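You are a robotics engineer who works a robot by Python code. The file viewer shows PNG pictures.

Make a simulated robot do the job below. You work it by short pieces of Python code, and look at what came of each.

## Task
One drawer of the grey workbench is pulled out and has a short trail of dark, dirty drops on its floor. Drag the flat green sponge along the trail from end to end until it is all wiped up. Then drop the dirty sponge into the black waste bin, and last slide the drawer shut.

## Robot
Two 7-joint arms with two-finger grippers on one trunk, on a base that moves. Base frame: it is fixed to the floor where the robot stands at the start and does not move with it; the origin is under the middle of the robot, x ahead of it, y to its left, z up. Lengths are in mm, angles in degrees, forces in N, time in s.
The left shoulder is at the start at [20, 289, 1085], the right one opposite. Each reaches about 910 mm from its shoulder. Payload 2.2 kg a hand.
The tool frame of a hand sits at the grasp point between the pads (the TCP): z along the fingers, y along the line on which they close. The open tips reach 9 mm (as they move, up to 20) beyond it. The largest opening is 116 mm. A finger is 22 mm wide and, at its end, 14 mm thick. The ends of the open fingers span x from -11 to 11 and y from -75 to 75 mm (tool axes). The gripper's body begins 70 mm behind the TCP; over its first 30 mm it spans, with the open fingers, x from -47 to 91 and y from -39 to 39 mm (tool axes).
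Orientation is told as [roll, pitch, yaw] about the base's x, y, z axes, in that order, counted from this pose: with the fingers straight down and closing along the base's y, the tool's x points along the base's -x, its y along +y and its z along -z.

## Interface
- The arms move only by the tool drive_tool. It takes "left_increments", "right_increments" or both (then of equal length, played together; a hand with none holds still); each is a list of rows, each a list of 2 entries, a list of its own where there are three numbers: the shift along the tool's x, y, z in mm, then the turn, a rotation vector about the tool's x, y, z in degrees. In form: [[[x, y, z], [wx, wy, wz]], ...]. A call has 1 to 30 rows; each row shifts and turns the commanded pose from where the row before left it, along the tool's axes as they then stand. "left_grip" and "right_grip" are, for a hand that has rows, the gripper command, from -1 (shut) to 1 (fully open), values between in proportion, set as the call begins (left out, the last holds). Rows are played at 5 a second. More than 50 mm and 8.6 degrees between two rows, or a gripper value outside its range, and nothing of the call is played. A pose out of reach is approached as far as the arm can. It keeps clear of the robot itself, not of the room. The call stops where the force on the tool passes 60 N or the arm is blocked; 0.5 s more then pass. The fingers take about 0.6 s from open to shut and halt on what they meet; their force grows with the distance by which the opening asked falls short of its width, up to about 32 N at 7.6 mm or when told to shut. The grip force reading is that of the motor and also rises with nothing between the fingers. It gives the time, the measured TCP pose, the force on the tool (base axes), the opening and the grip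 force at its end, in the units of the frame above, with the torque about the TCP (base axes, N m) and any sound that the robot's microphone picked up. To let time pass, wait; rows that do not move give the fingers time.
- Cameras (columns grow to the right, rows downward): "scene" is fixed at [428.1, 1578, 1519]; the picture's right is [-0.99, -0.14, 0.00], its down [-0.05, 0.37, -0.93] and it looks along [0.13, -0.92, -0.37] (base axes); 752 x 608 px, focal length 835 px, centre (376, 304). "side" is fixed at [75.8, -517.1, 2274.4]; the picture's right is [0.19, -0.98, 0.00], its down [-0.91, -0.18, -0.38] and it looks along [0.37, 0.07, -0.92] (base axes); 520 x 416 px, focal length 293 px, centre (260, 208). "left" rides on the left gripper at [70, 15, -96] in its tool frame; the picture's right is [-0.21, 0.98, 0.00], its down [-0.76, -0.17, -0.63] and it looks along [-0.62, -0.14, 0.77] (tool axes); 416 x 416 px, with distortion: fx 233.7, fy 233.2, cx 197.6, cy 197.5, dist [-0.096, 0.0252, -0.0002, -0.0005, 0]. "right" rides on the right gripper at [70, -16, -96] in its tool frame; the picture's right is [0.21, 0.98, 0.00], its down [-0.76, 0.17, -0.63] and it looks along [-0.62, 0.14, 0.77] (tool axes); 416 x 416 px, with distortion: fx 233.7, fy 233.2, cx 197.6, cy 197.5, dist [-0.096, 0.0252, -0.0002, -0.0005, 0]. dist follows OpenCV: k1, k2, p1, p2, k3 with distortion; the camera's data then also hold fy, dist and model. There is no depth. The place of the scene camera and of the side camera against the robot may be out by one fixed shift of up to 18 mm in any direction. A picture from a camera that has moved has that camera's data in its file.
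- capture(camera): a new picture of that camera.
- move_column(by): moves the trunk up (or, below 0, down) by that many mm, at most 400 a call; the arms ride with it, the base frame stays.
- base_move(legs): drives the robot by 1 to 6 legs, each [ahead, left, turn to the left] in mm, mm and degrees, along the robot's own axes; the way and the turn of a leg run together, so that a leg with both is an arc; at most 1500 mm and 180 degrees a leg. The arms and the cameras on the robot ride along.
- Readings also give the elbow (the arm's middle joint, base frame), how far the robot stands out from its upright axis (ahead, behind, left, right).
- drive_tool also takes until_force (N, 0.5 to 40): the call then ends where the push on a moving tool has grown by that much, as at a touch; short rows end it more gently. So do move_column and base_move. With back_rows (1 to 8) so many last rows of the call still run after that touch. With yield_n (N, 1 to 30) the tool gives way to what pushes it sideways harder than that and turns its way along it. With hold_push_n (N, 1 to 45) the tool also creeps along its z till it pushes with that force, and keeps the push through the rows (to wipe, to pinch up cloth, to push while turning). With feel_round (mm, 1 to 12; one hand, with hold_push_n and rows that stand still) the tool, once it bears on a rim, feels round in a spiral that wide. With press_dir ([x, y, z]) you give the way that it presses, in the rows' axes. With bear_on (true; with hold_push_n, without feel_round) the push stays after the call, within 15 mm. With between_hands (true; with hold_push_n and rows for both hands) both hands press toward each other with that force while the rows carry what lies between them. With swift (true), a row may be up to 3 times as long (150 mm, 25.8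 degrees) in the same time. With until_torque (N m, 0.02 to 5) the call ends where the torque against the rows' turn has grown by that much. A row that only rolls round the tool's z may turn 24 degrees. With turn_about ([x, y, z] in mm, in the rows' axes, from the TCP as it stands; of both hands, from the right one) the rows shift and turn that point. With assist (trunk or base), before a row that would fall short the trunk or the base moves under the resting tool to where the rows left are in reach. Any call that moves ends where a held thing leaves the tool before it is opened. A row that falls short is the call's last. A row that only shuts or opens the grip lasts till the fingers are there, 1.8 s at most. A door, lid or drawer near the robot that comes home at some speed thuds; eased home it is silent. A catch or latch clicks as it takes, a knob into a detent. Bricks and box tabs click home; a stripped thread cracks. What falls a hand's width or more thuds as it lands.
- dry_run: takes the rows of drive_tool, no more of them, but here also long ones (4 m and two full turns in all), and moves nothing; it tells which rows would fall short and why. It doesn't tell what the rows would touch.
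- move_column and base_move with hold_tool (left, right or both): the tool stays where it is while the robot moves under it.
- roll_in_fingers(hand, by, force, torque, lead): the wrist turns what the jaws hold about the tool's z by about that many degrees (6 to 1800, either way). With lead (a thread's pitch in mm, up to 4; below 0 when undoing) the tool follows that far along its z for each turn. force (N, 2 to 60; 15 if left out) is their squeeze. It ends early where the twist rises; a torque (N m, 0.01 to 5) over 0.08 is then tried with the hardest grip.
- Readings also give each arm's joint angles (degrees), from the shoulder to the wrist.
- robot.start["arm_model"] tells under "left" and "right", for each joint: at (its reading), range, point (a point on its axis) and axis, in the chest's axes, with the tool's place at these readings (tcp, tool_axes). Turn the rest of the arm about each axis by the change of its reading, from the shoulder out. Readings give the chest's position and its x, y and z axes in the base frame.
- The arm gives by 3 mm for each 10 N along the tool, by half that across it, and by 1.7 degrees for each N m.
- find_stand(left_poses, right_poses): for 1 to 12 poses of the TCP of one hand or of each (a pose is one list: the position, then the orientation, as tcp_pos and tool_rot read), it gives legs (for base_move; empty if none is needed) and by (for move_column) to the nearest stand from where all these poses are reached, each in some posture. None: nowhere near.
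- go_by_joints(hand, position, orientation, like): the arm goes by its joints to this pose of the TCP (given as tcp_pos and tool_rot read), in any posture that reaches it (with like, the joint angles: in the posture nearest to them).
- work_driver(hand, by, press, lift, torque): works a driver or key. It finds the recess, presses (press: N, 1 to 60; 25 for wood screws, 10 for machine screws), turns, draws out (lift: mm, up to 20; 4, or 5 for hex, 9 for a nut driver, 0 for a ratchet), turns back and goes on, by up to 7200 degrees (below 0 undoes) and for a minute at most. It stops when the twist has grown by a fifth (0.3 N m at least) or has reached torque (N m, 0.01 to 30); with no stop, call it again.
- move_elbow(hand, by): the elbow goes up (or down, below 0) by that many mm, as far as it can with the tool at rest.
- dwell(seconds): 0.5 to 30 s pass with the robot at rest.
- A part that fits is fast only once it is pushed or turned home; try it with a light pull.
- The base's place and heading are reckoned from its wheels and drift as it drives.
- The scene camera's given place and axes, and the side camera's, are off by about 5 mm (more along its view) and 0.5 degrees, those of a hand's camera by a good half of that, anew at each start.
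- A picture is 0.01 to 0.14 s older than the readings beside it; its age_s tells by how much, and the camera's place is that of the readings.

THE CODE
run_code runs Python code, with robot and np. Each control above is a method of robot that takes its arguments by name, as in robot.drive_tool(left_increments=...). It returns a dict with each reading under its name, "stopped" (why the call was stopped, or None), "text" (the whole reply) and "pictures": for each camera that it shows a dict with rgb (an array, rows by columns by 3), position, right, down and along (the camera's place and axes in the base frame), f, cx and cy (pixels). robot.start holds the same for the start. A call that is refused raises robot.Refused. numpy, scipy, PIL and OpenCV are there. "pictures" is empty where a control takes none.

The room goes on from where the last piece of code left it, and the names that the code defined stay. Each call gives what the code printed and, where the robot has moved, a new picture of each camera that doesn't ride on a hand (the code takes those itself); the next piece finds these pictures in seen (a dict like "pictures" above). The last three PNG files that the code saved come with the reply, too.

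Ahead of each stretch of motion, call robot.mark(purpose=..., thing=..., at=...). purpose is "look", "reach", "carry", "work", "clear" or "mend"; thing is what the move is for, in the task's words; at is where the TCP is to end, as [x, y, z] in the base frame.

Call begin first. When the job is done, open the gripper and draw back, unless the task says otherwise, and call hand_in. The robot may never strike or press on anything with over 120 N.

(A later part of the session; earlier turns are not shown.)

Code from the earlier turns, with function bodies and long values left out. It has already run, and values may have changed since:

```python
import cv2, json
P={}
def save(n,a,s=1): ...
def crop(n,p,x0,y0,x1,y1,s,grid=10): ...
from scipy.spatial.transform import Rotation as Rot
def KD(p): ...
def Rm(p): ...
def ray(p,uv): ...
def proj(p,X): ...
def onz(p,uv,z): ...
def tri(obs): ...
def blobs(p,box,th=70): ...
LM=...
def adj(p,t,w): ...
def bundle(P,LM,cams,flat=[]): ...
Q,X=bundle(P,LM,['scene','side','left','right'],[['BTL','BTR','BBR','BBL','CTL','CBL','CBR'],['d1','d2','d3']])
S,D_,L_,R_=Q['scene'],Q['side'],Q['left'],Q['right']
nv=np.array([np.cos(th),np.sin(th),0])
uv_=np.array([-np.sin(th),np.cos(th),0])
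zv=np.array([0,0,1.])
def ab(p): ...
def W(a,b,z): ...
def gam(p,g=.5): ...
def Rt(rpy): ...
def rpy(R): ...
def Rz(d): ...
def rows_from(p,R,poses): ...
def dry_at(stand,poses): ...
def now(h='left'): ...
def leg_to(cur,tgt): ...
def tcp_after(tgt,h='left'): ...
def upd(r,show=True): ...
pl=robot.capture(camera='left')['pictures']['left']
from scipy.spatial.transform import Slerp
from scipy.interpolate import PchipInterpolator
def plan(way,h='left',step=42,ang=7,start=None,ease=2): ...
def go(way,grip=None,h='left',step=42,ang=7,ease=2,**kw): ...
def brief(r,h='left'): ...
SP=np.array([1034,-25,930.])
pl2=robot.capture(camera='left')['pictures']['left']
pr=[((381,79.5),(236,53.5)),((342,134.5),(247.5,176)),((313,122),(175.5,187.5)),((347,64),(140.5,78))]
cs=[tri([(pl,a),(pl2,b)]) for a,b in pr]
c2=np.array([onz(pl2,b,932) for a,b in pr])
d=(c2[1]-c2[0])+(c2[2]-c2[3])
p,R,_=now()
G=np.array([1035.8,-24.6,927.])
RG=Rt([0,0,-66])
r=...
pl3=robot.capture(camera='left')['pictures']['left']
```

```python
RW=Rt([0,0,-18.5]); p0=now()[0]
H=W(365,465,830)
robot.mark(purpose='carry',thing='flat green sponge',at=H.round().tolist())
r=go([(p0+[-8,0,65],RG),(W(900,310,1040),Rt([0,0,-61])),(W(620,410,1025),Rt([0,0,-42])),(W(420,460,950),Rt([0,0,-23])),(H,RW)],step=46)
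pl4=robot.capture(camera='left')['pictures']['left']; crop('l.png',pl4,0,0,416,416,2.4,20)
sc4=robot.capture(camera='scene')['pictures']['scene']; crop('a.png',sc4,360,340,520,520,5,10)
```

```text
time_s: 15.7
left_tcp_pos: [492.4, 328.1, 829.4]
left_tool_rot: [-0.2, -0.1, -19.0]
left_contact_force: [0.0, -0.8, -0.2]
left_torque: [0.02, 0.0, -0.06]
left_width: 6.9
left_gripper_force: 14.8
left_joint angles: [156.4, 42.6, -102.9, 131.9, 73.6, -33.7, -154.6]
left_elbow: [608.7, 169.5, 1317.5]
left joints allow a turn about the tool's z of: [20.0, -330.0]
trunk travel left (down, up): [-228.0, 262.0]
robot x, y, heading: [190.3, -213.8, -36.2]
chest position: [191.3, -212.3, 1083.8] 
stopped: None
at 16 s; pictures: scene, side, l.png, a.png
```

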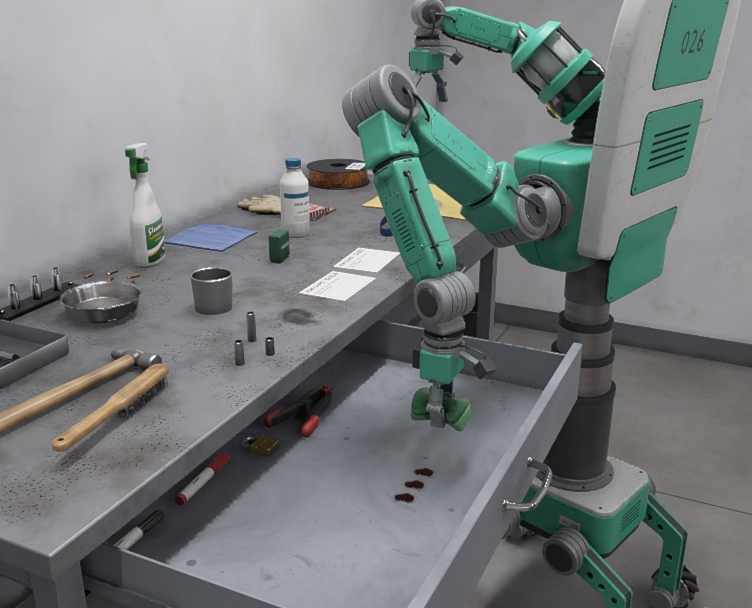

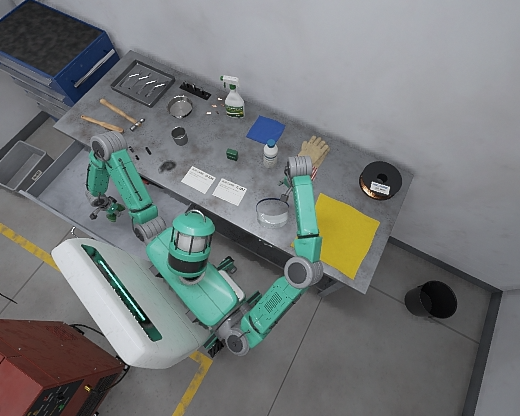

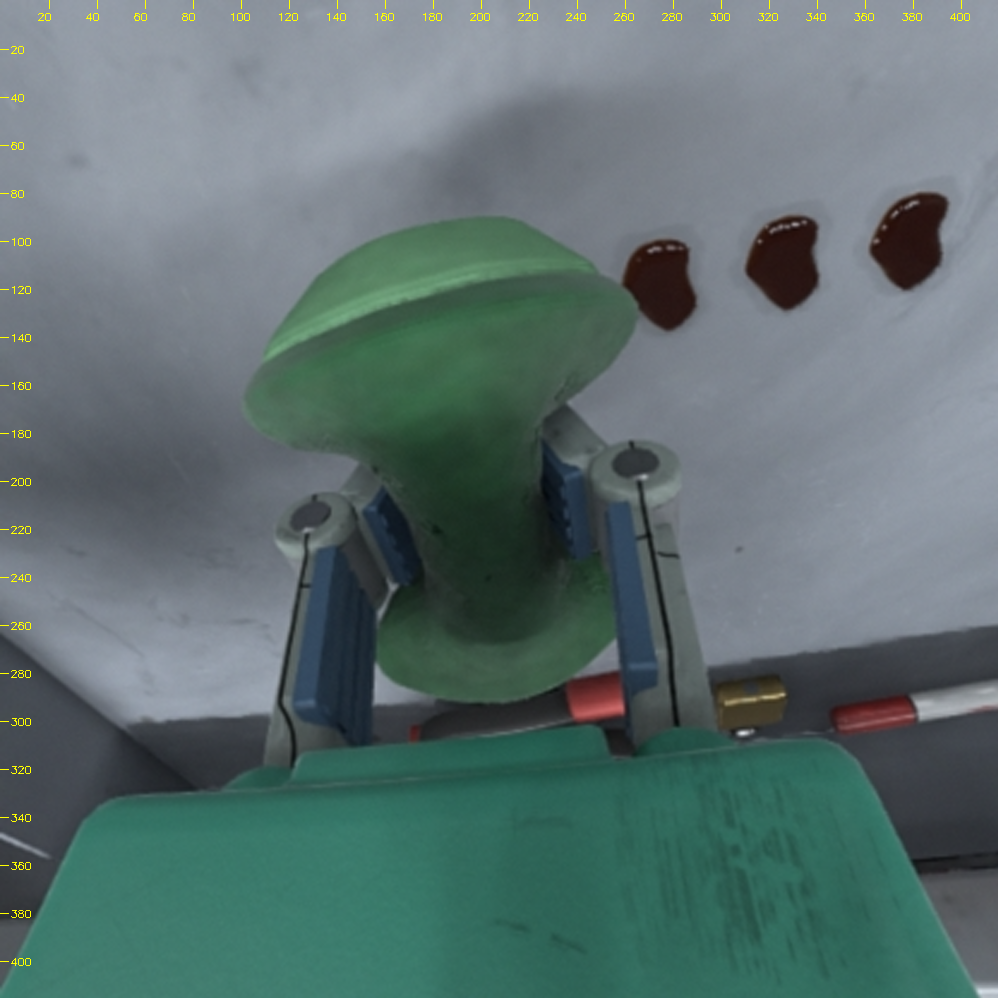

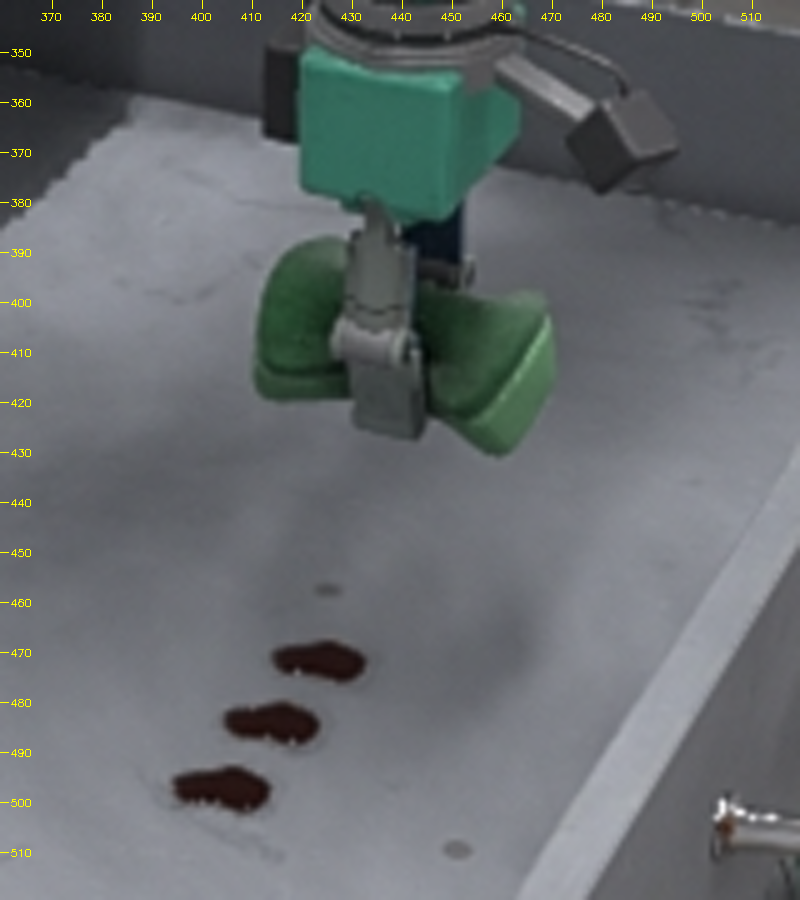

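```python
def in_tool(pic,p,R,uv,axis,val):
    o,d=ray(pic,uv); o=R.T@(o-p); d=R.T@d
    return (o+d*(val-o[axis])/d[axis]).round(1)
p,R,_=now()
for w,a,b in [(114.6,(52,250),(364,204)),(94.4,(69,237),(340,197)),(16.2,(123,215),(272,191)),(6.9,(129,214),(264,193))]:
    print(w,in_tool(pl4,p,R,a,0,13),in_tool(pl4,p,R,b,0,13))
print('tips 114',in_tool(pl4,p,R,(83,188),0,11),in_tool(pl4,p,R,(323,145),0,11),' 94',in_tool(pl4,p,R,(107,178),0,11),in_tool(pl4,p,R,(293,143),0,11))
print('sponge end before: bottom',in_tool(pl4,p,R,(181,84),0,46),'top',in_tool(pl4,p,R,(184,102),0,47))
print('sponge end now: bottom',in_tool(pl4,p,R,(182,91),0,46),'top',in_tool(pl4,p,R,(187,126),0,47))
print('far top before',in_tool(pl4,p,R,(210,265),0,-47),'now',in_tool(pl4,p,R,(214,291),0,-47))
dr=[(275,118),(326,109),(378,99)]
for uv,k in zip(dr,['d1','d2','d3']): print(ab(onz(pl4,uv,749)),ab(X[k]),ab(tri([(pl4,uv),(S,LM[k]['scene'])])[0]))
im=cv2.resize(sc4['rgb'][370:450,395:485],None,fx=11,fy=11,interpolation=cv2.INTER_CUBIC)
for t in [(0,0,0),(11,15,17),(-11,15,17),(46,30,26),(-46,30,26),(46,30,12),(-46,30,12),(13,30,-20),(-13,30,-20)]:
    u=proj(S,p+R@t); cv2.circle(im,(int((u[0]-395+.5)*11),int((u[1]-370+.5)*11)),4,(255,0,0),-1)
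save('a.png',im)
```

```text
114.6 [ 13.  -56.7 -38.8] [ 13.   57.8 -39.3]
94.4 [ 13.  -51.6 -32.8] [ 13.   52.3 -34.2]
16.2 [ 13.  -29.5 -24.5] [ 13.   31.  -24.9]
6.9 [ 13.  -26.8 -24.5] [ 13.   27.8 -25.3]
tips 114 [ 11.  -62.8   6.4] [11.  62.8  4.8]  94 [ 11.  -49.9  12. ] [11.  50.6 11.7]
sponge end before: bottom [46.   1.1 27.8] top [47.   4.5 -7.7]
sponge end now: bottom [46.   2.4 13.4] top [ 47.    6.5 -31.5]
far top before [-47.   -3.3 -12.2] now [-47.   -1.8 -29.3]
[371.5 523.3 749. ] [360.5 526.6 749. ] [366.5 522.6 748.1]
[372.4 562.3 749. ] [360.5 566.8 749. ] [367.4 561.7 747.3]
[372.4 601.7 749. ] [360.5 606.6 749. ] [367.6 601.2 747. ]
at 16 s; pictures: a.png
```

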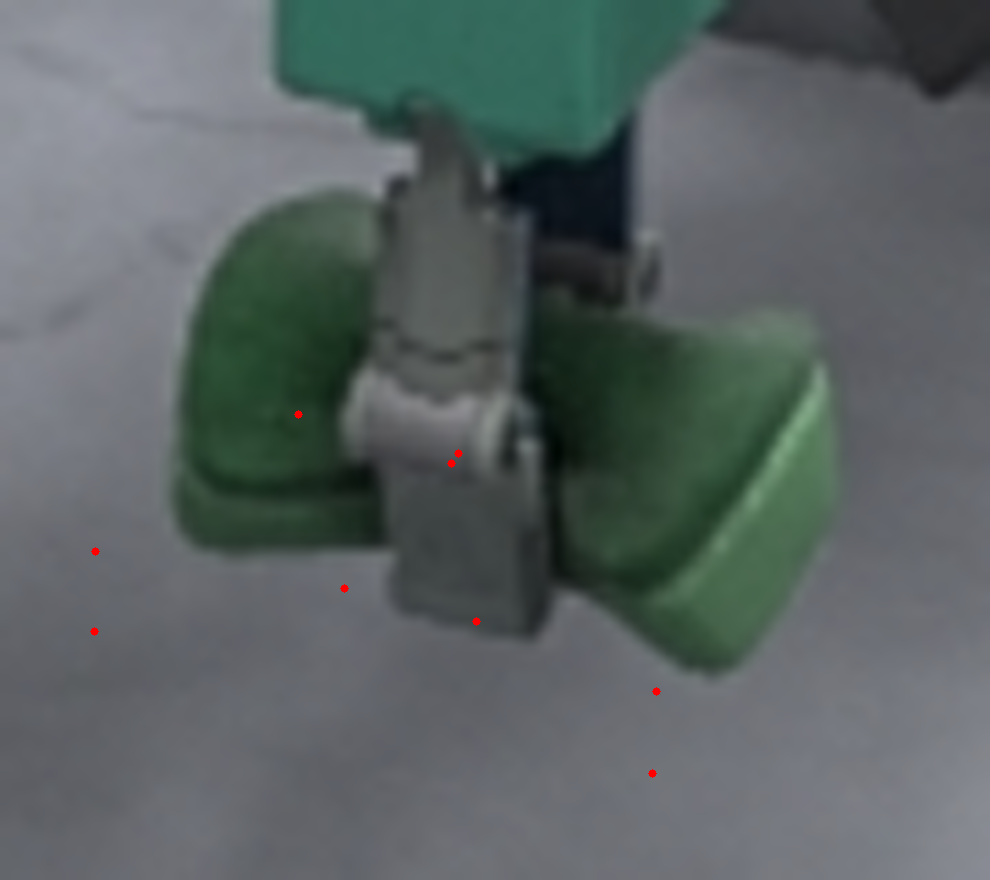

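```python
A0=W(372,462,773); RW=Rt([0,0,-18.7])
robot.mark(purpose='mend',thing='flat green sponge',at=A0.round().tolist())
r=go([(A0,RW)],step=20,until_force=4)
if r and not r['stopped']:
    r=upd(robot.drive_tool(left_increments=[[[0,0,0],[0,0,0]]],left_grip=0.3),False); brief(r)
pl5=robot.capture(camera='left')['pictures']['left']; crop('l.png',pl5,0,0,416,416,2.4,20)
sc5=robot.capture(camera='scene')['pictures']['scene']; crop('a.png',sc5,370,380,500,520,7,10)
```

```text
time_s: 18.5
left_tcp_pos: [496.6, 326.6, 772.3]
left_tool_rot: [-0.3, 0.1, -18.4]
left_contact_force: [-0.2, 0.2, -0.1]
left_torque: [-0.01, -0.02, -0.01]
left_width: 6.4
left_gripper_force: 14.0
left_joint angles: [151.6, 51.3, -95.6, 129.8, 88.4, -32.8, -164.7]
left_elbow: [624.7, 199.2, 1266.1]
left joints allow a turn about the tool's z of: [10.0, -330.0]
trunk travel left (down, up): [-228.0, 262.0]
robot x, y, heading: [190.3, -213.8, -36.2]
chest position: [191.5, -212.2, 1083.7] 
stopped: None
time_s: 20.0
left_tcp_pos: [496.5, 326.8, 772.6]
left_tool_rot: [-0.2, 0.0, -18.4]
left_contact_force: [-0.4, 0.3, 0.6]
left_mean force: [-0.17, 0.03, 0.4]
left_torque: [-0.01, -0.02, 0.02]
left_width: 73.4
left_gripper_force: 0.1
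left_joint angles: [151.7, 51.3, -95.8, 129.9, 88.7, -32.9, -165.0]
left_elbow: [624.7, 199.2, 1266.1]
left joints allow a turn about the tool's z of: [10.0, -330.0]
trunk travel left (down, up): [-228.0, 262.0]
robot x, y, heading: [190.3, -213.8, -36.2]
chest position: [191.4, -212.2, 1083.7] 
stopped: None
at 22 s; pictures: scene, side, l.png, a.png
```

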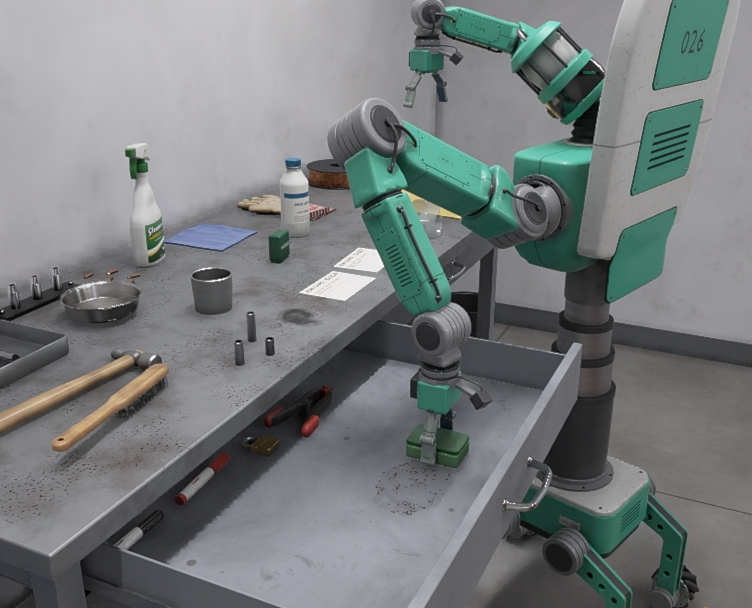

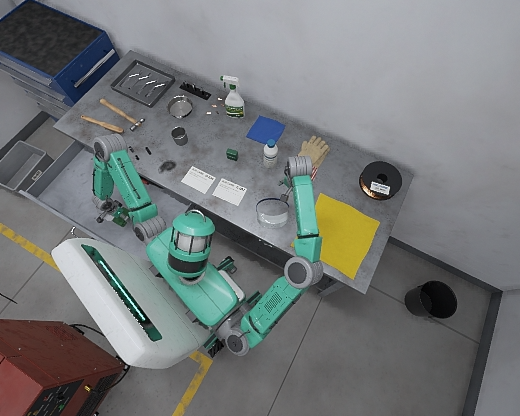

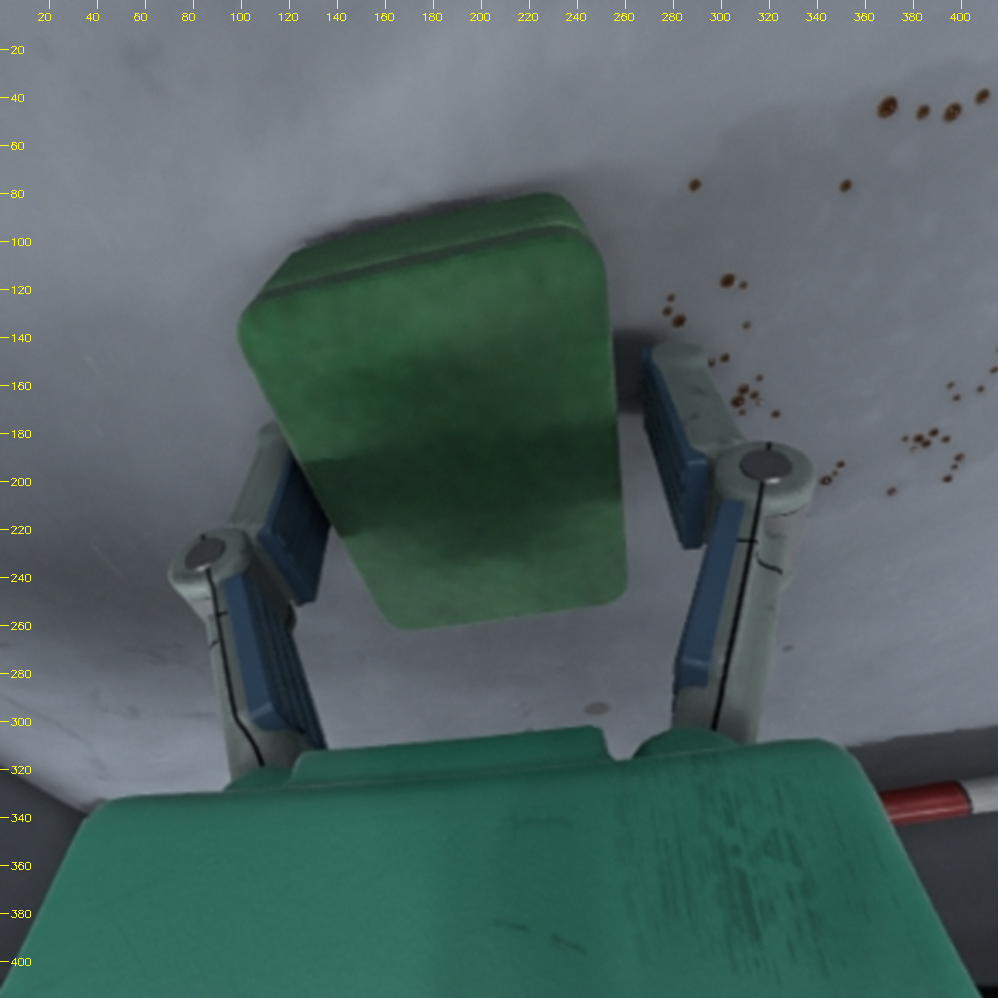

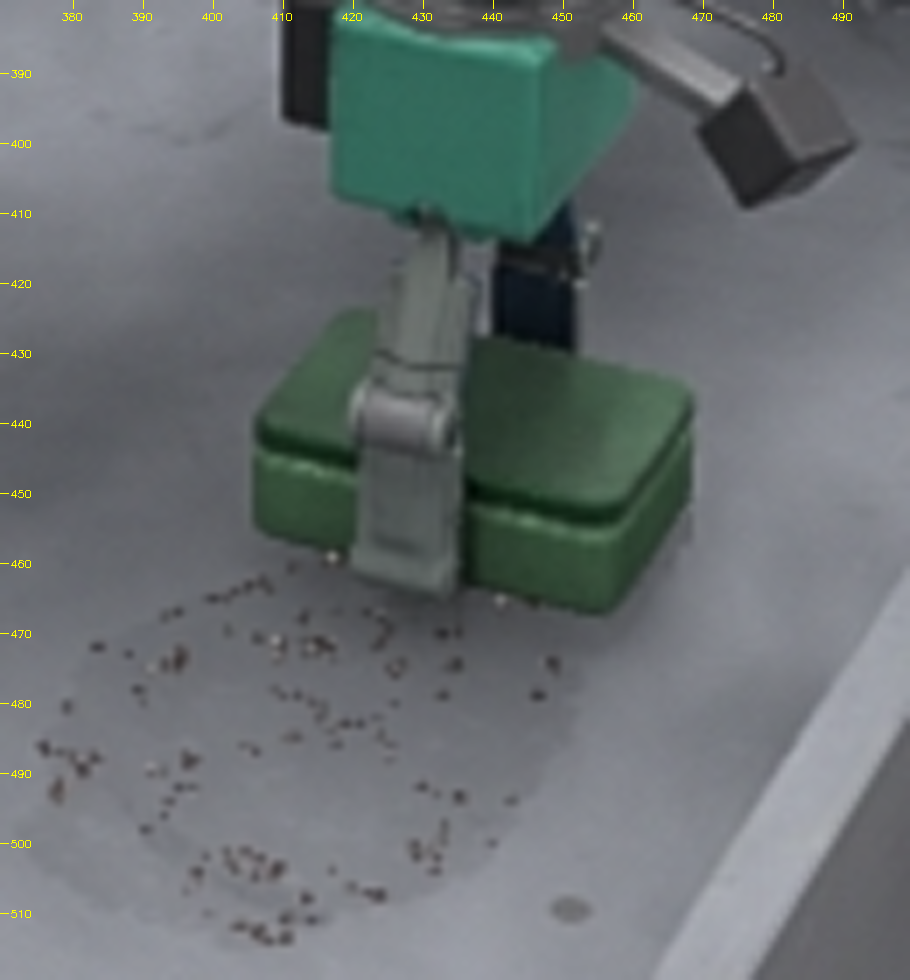

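```python
def ortho(pic,img,z=749,a0=220,a1=520,b0=380,b1=740,s=3,off=(0,0)):
    A,B=np.meshgrid(np.arange(a1,a0,-1/s),np.arange(b1,b0,-1/s),indexing='ij')
    Pw=(A[...,None]-off[0])*nv+(B[...,None]-off[1])*uv_+z*zv
    u=proj(pic,Pw.reshape(-1,3)).reshape(*A.shape,2).astype(np.float32)
    im=cv2.remap(img,u[...,0],u[...,1],cv2.INTER_CUBIC)
    for a in range(a0+20,a1,20):
        y=int((a1-a)*s); cv2.line(im,(0,y),(8,y),(255,255,0),1); cv2.putText(im,str(a),(10,y+4),0,0.4,(255,255,0),1)
    for b in range(b0+20,b1,20):
        x=int((b1-b)*s); cv2.line(im,(x,0),(x,8),(255,255,0),1); cv2.putText(im,str(b),(x-12,20),0,0.4,(255,255,0),1)
    return im
sc6=robot.capture(camera='scene')['pictures']['scene']; pl6=robot.capture(camera='left')['pictures']['left']
OFF=(11.5,-4.3)
save('a.png',ortho(S,sc6['rgb'],off=OFF)); save('b.png',ortho(pl6,pl6['rgb'])); save('c.png',ortho(S,P['scene']['rgb'],off=OFF))
p,R,_=now()
c2=np.array([onz(pl6,uv,780.5) for uv in [(250,94),(262,250),(163,265),(94,130)]]); print([ab(c) for c in c2],ab(c2.mean(0)),ab(p))
```

```text
[array([326.4, 493.3, 780.5]), array([417.5, 492.9, 780.5]), array([419. , 430.2, 780.5]), array([326.2, 431.7, 780.5])] [372.3 462.  780.5] [371.2 464.2 772.6]
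at 25 s; pictures: a.png, b.png, c.png
```

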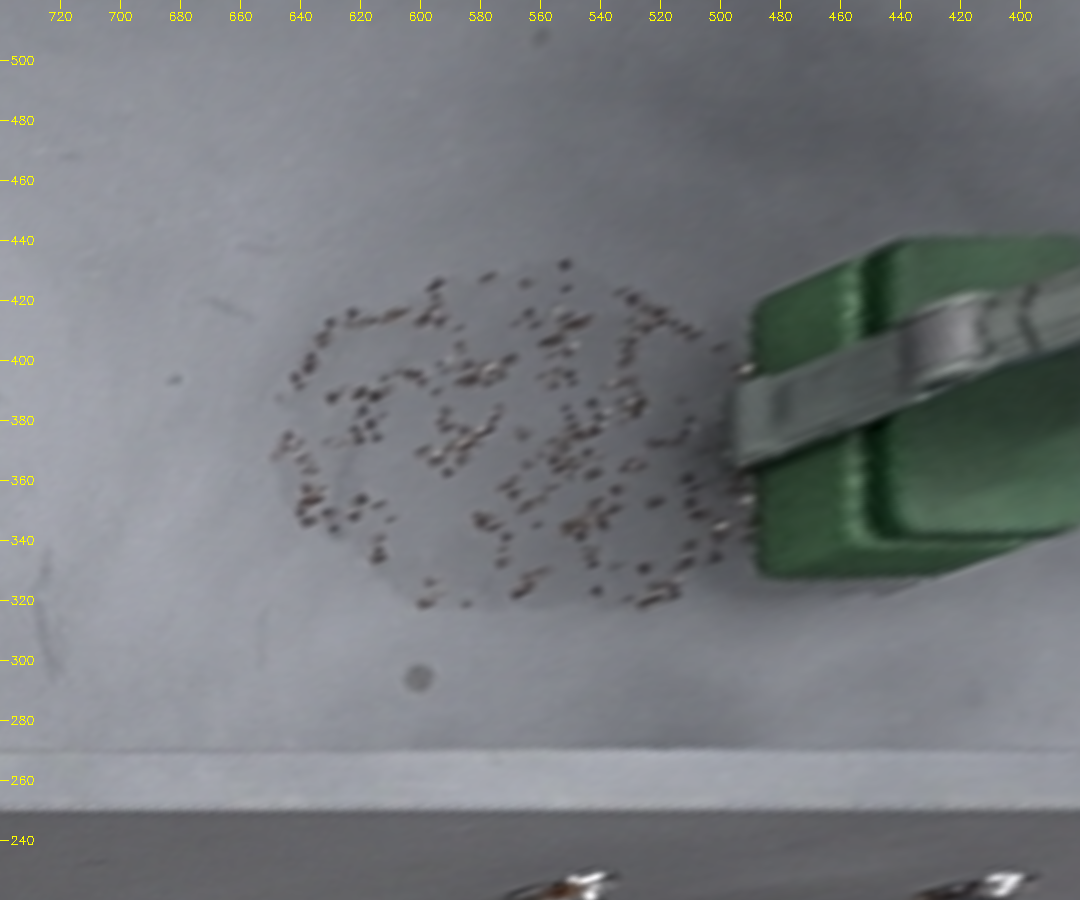

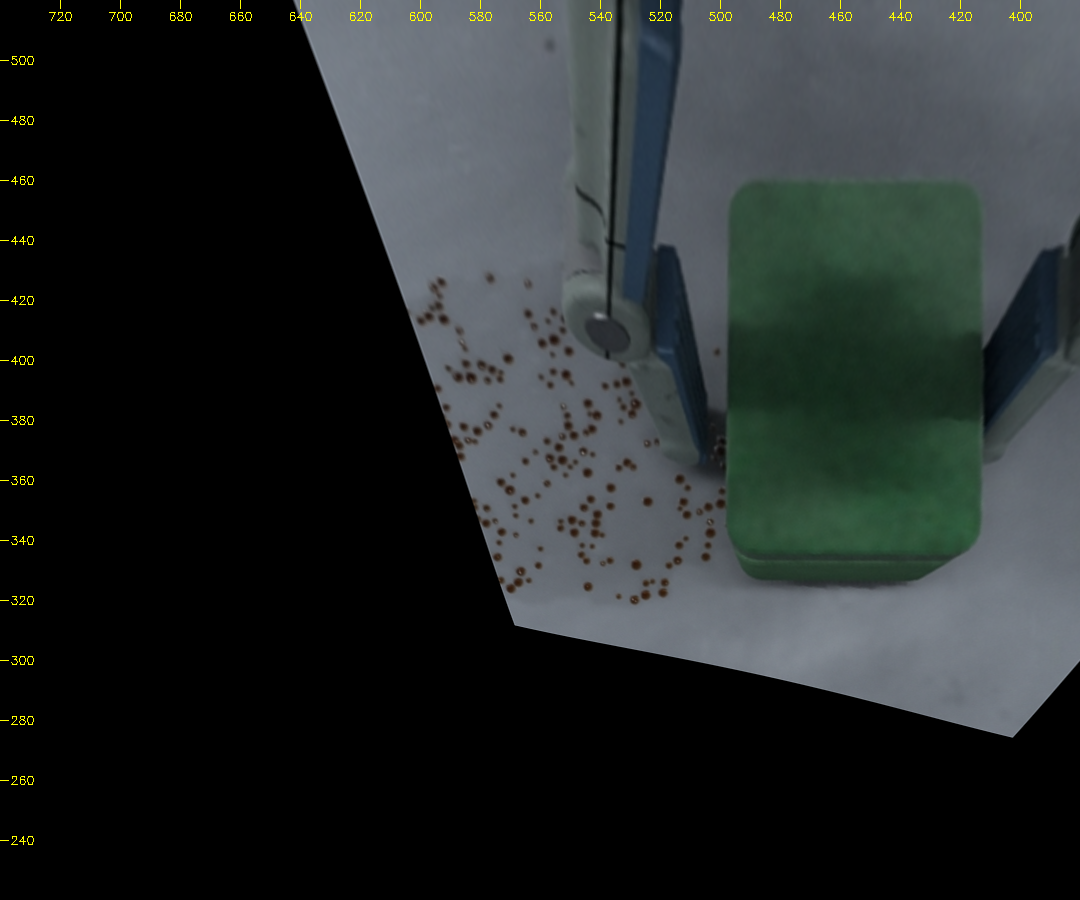

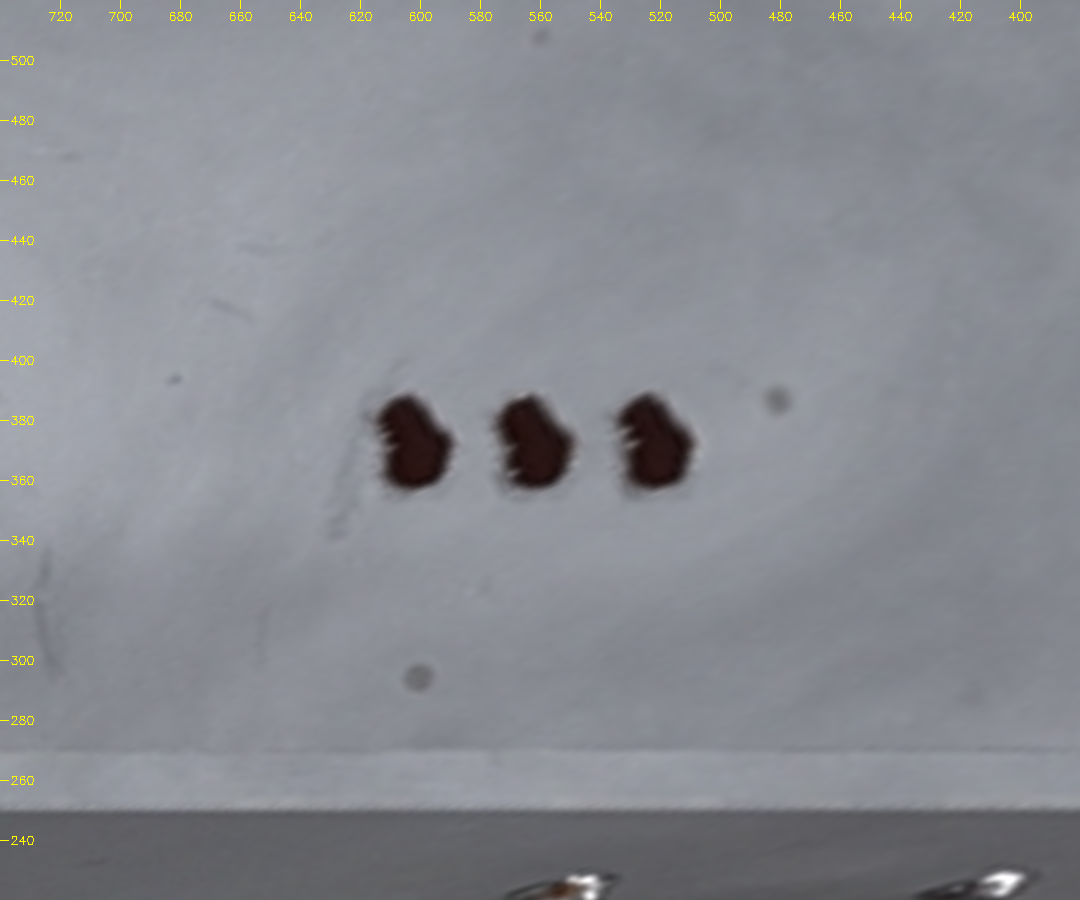

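```python
A1=W(372,462,778.5)
robot.mark(purpose='mend',thing='flat green sponge',at=A1.round().tolist())
p,R,_=now()
r=upd(robot.drive_tool(left_increments=rows_from(p,R,[(A1,Rt([0,0,-18.4]))])),False)
r=upd(robot.drive_tool(left_increments=[[[0,0,0],[0,0,0]]],left_grip=-0.27),False); brief(r)
pl7=robot.capture(camera='left')['pictures']['left']; crop('l.png',pl7,0,0,416,416,2.4,20)
sc7=robot.capture(camera='scene')['pictures']['scene']; crop('a.png',sc7,360,380,500,530,6,10)
```

```text
time_s: 26.4
left_tcp_pos: [497.0, 323.3, 778.2]
left_tool_rot: [0.3, 0.2, -18.2]
left_contact_force: [-0.1, 0.0, 1.0]
left_mean force: [0.28, -0.19, 0.36]
left_torque: [0.0, 0.02, -0.02]
left_width: 43.3
left_gripper_force: 8.0
left_joint angles: [151.5, 50.1, -95.7, 130.9, 88.9, -32.6, -165.1]
left_elbow: [627.9, 193.3, 1270.4]
left joints allow a turn about the tool's z of: [10.0, -330.0]
trunk travel left (down, up): [-228.0, 262.0]
robot x, y, heading: [190.3, -213.8, -36.2]
chest position: [191.3, -212.5, 1083.7] 
stopped: None
at 28 s; pictures: scene, side, l.png, a.png
```

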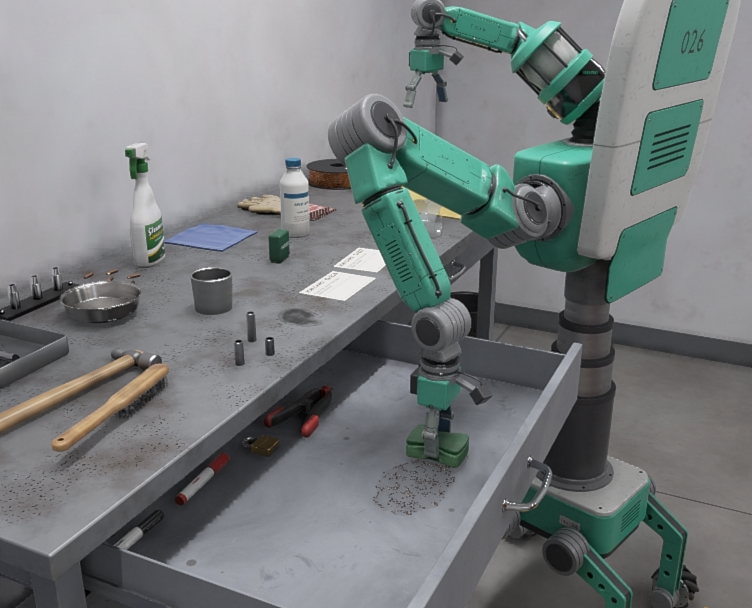

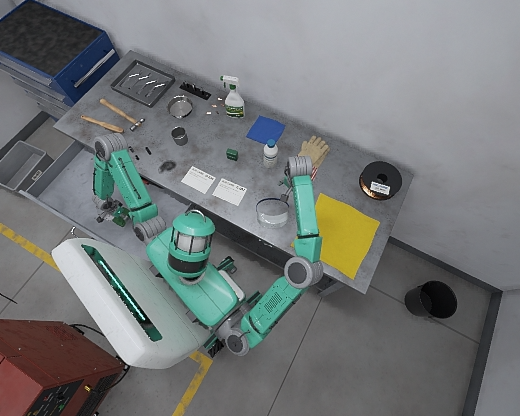

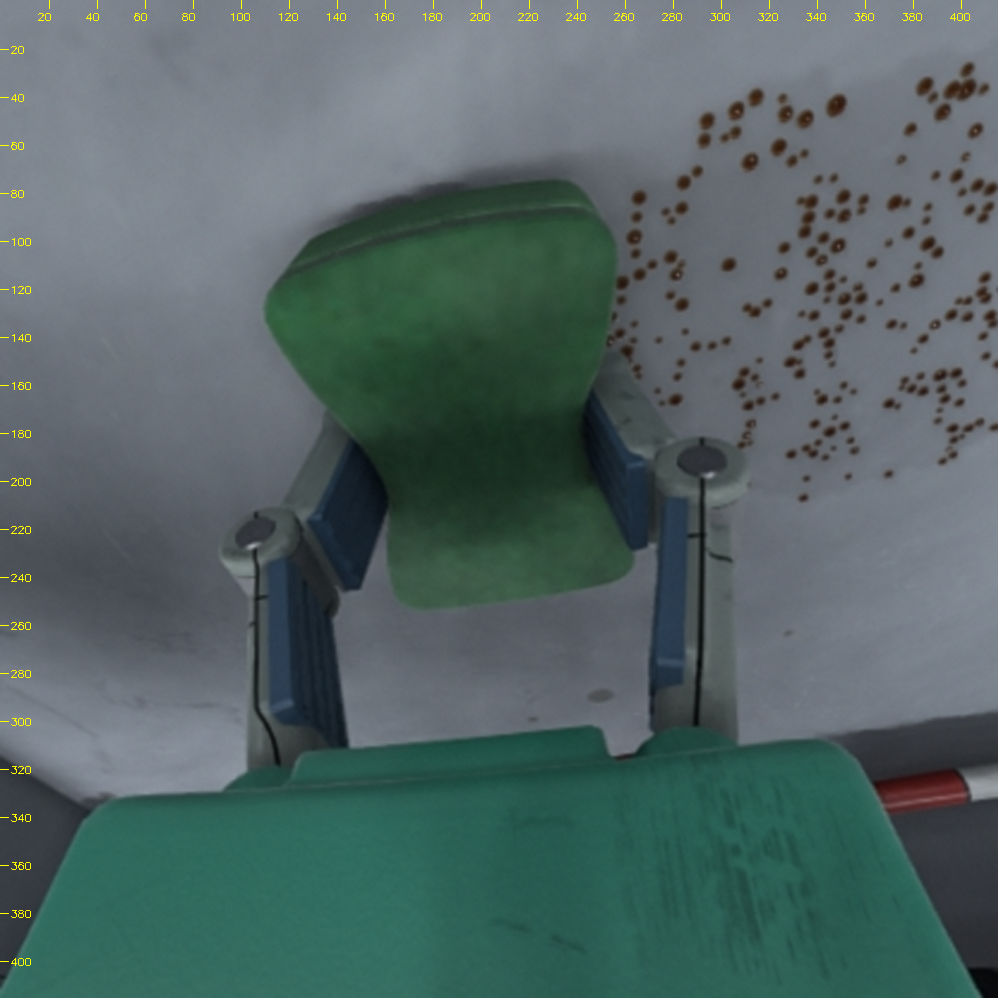

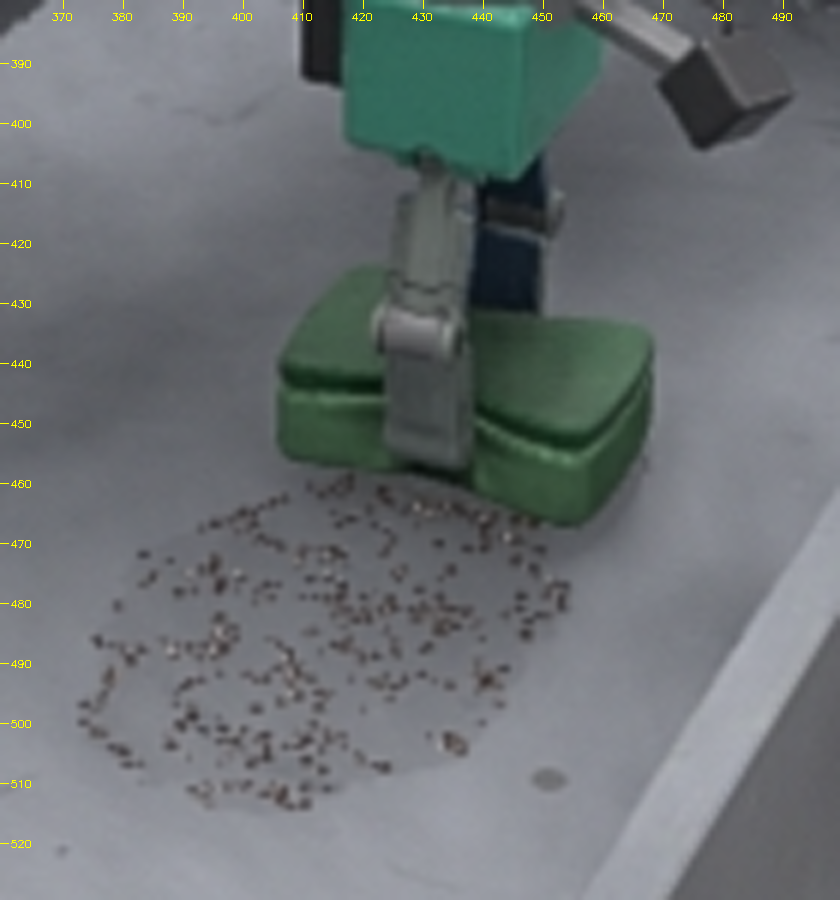

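```python
RW=Rt([0,0,-18.5]); p,R,_=now()
for l1,l2 in [(354,394),(394,354)]:
    print(robot.dry_run(left_increments=rows_from(p,R,[(W(l1,466,774),RW),(W(l1,690,774),RW),(W(l2,690,774),RW),(W(l2,445,774),RW),(W(l2,445,950),RW)]))['text'])
B0=W(354,466,774.2)
robot.mark(purpose='work',thing='trail of dirty drops',at=B0.round().tolist())
rows=plan([(B0,RW)],step=10,ease=1)+[[[0,0,0],[0,0,0]]]*2
r=upd(robot.drive_tool(left_increments=rows),False); brief(r); print(ab(r['left_tcp_pos']))
pl8=robot.capture(camera='left')['pictures']['left']; crop('l.png',pl8,0,0,416,416,2.4,20)
sc8=robot.capture(camera='scene')['pictures']['scene']; crop('a.png',sc8,360,380,500,530,6,10)
```

```text
every row is in reach
every row is in reach
time_s: 28.8
left_tcp_pos: [480.5, 332.9, 775.9]
left_tool_rot: [0.0, -0.4, -18.4]
left_contact_force: [0.4, -1.5, 2.9]
left_mean force: [2.07, -1.27, 3.3]
left_torque: [-0.05, -0.04, 0.03]
left_width: 42.8
left_gripper_force: 7.5
left_joint angles: [152.2, 52.7, -99.3, 129.7, 88.8, -35.7, -167.7]
left_elbow: [624.0, 205.6, 1258.2]
left joints allow a turn about the tool's z of: [0.0, -340.0]
trunk travel left (down, up): [-228.0, 262.0]
robot x, y, heading: [190.4, -213.8, -36.2]
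chest position: [191.3, -212.7, 1083.7] 
stopped: None
[354.1 465.1 775.9]
at 30 s; pictures: scene, side, l.png, a.png
```

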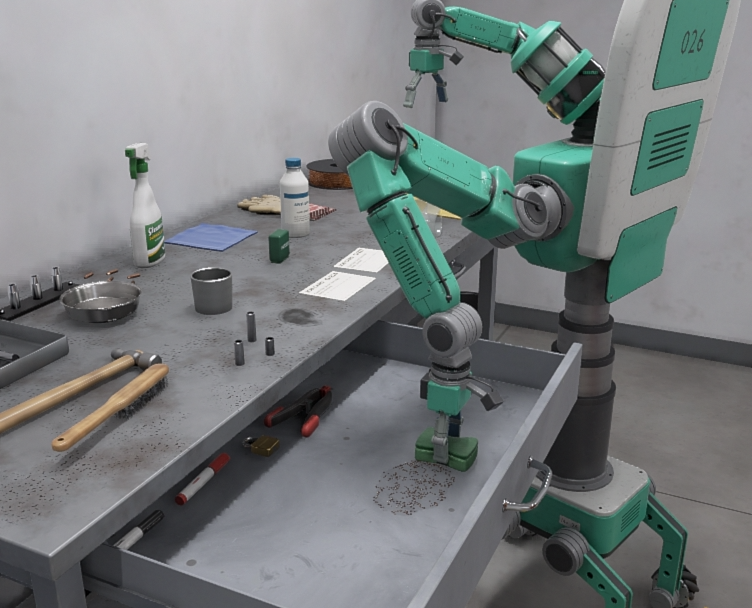

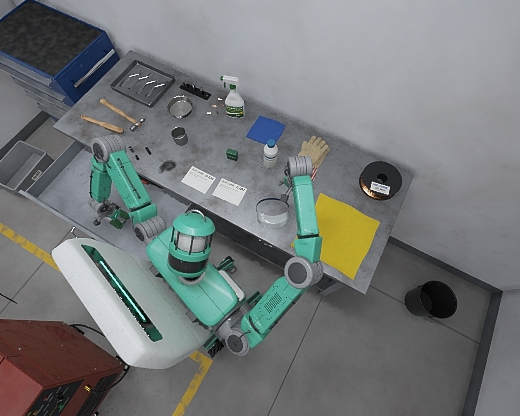

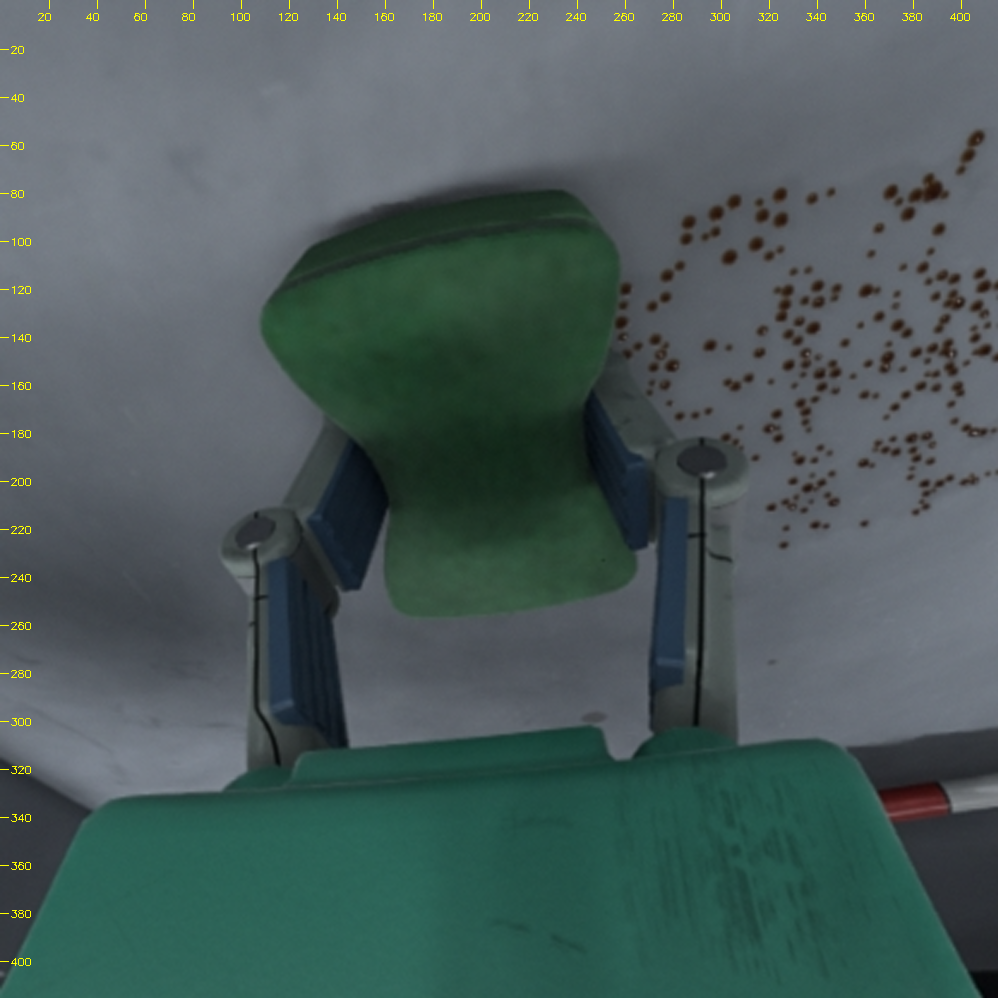

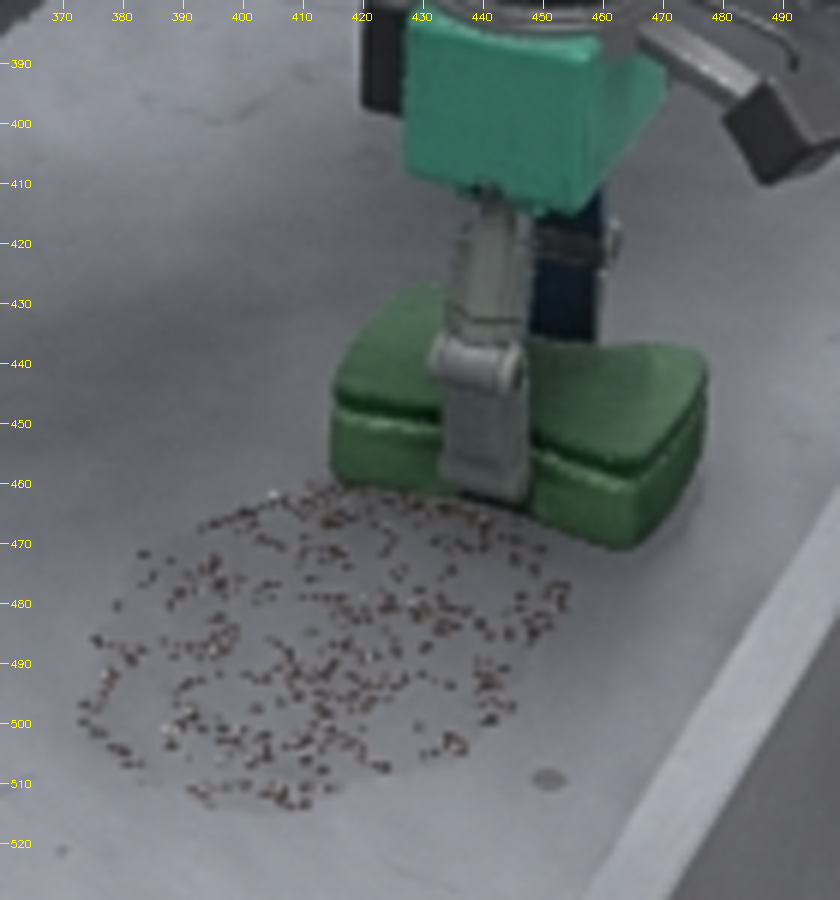

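```python
B1=W(349,688,775.2)
robot.mark(purpose='work',thing='trail of dirty drops',at=B1.round().tolist())
rows=plan([(W(349,510,775.2),RW),(B1,RW)],step=10,ease=1)
r=upd(robot.drive_tool(left_increments=rows),False); brief(r); print(ab(r['left_tcp_pos']))
pl9=robot.capture(camera='left')['pictures']['left']; crop('l.png',pl9,0,0,416,416,2.4,20)
sc9=robot.capture(camera='scene')['pictures']['scene']; crop('a.png',sc9,330,400,500,570,6,10)
save('b.png',ortho(pl9,pl9['rgb']))
```

```text
time_s: 35.6
left_tcp_pos: [544.8, 546.6, 773.9]
left_tool_rot: [-0.1, 0.2, -19.0]
left_contact_force: [-0.6, -2.4, 4.5]
left_torque: [-0.07, 0.03, -0.01]
left_width: 42.8
left_gripper_force: 6.8
left_joint angles: [144.9, 71.2, -104.6, 81.1, 64.8, -56.2, -129.9]
left_elbow: [618.1, 266.6, 1163.1]
left joints allow a turn about the tool's z of: [50.0, -300.0]
trunk travel left (down, up): [-228.0, 262.0]
robot x, y, heading: [190.3, -213.8, -36.2]
chest position: [191.1, -212.2, 1083.7] 
stopped: None
[349.2 688.2 773.9]
at 36 s; pictures: scene, side, l.png, a.png, b.png
```

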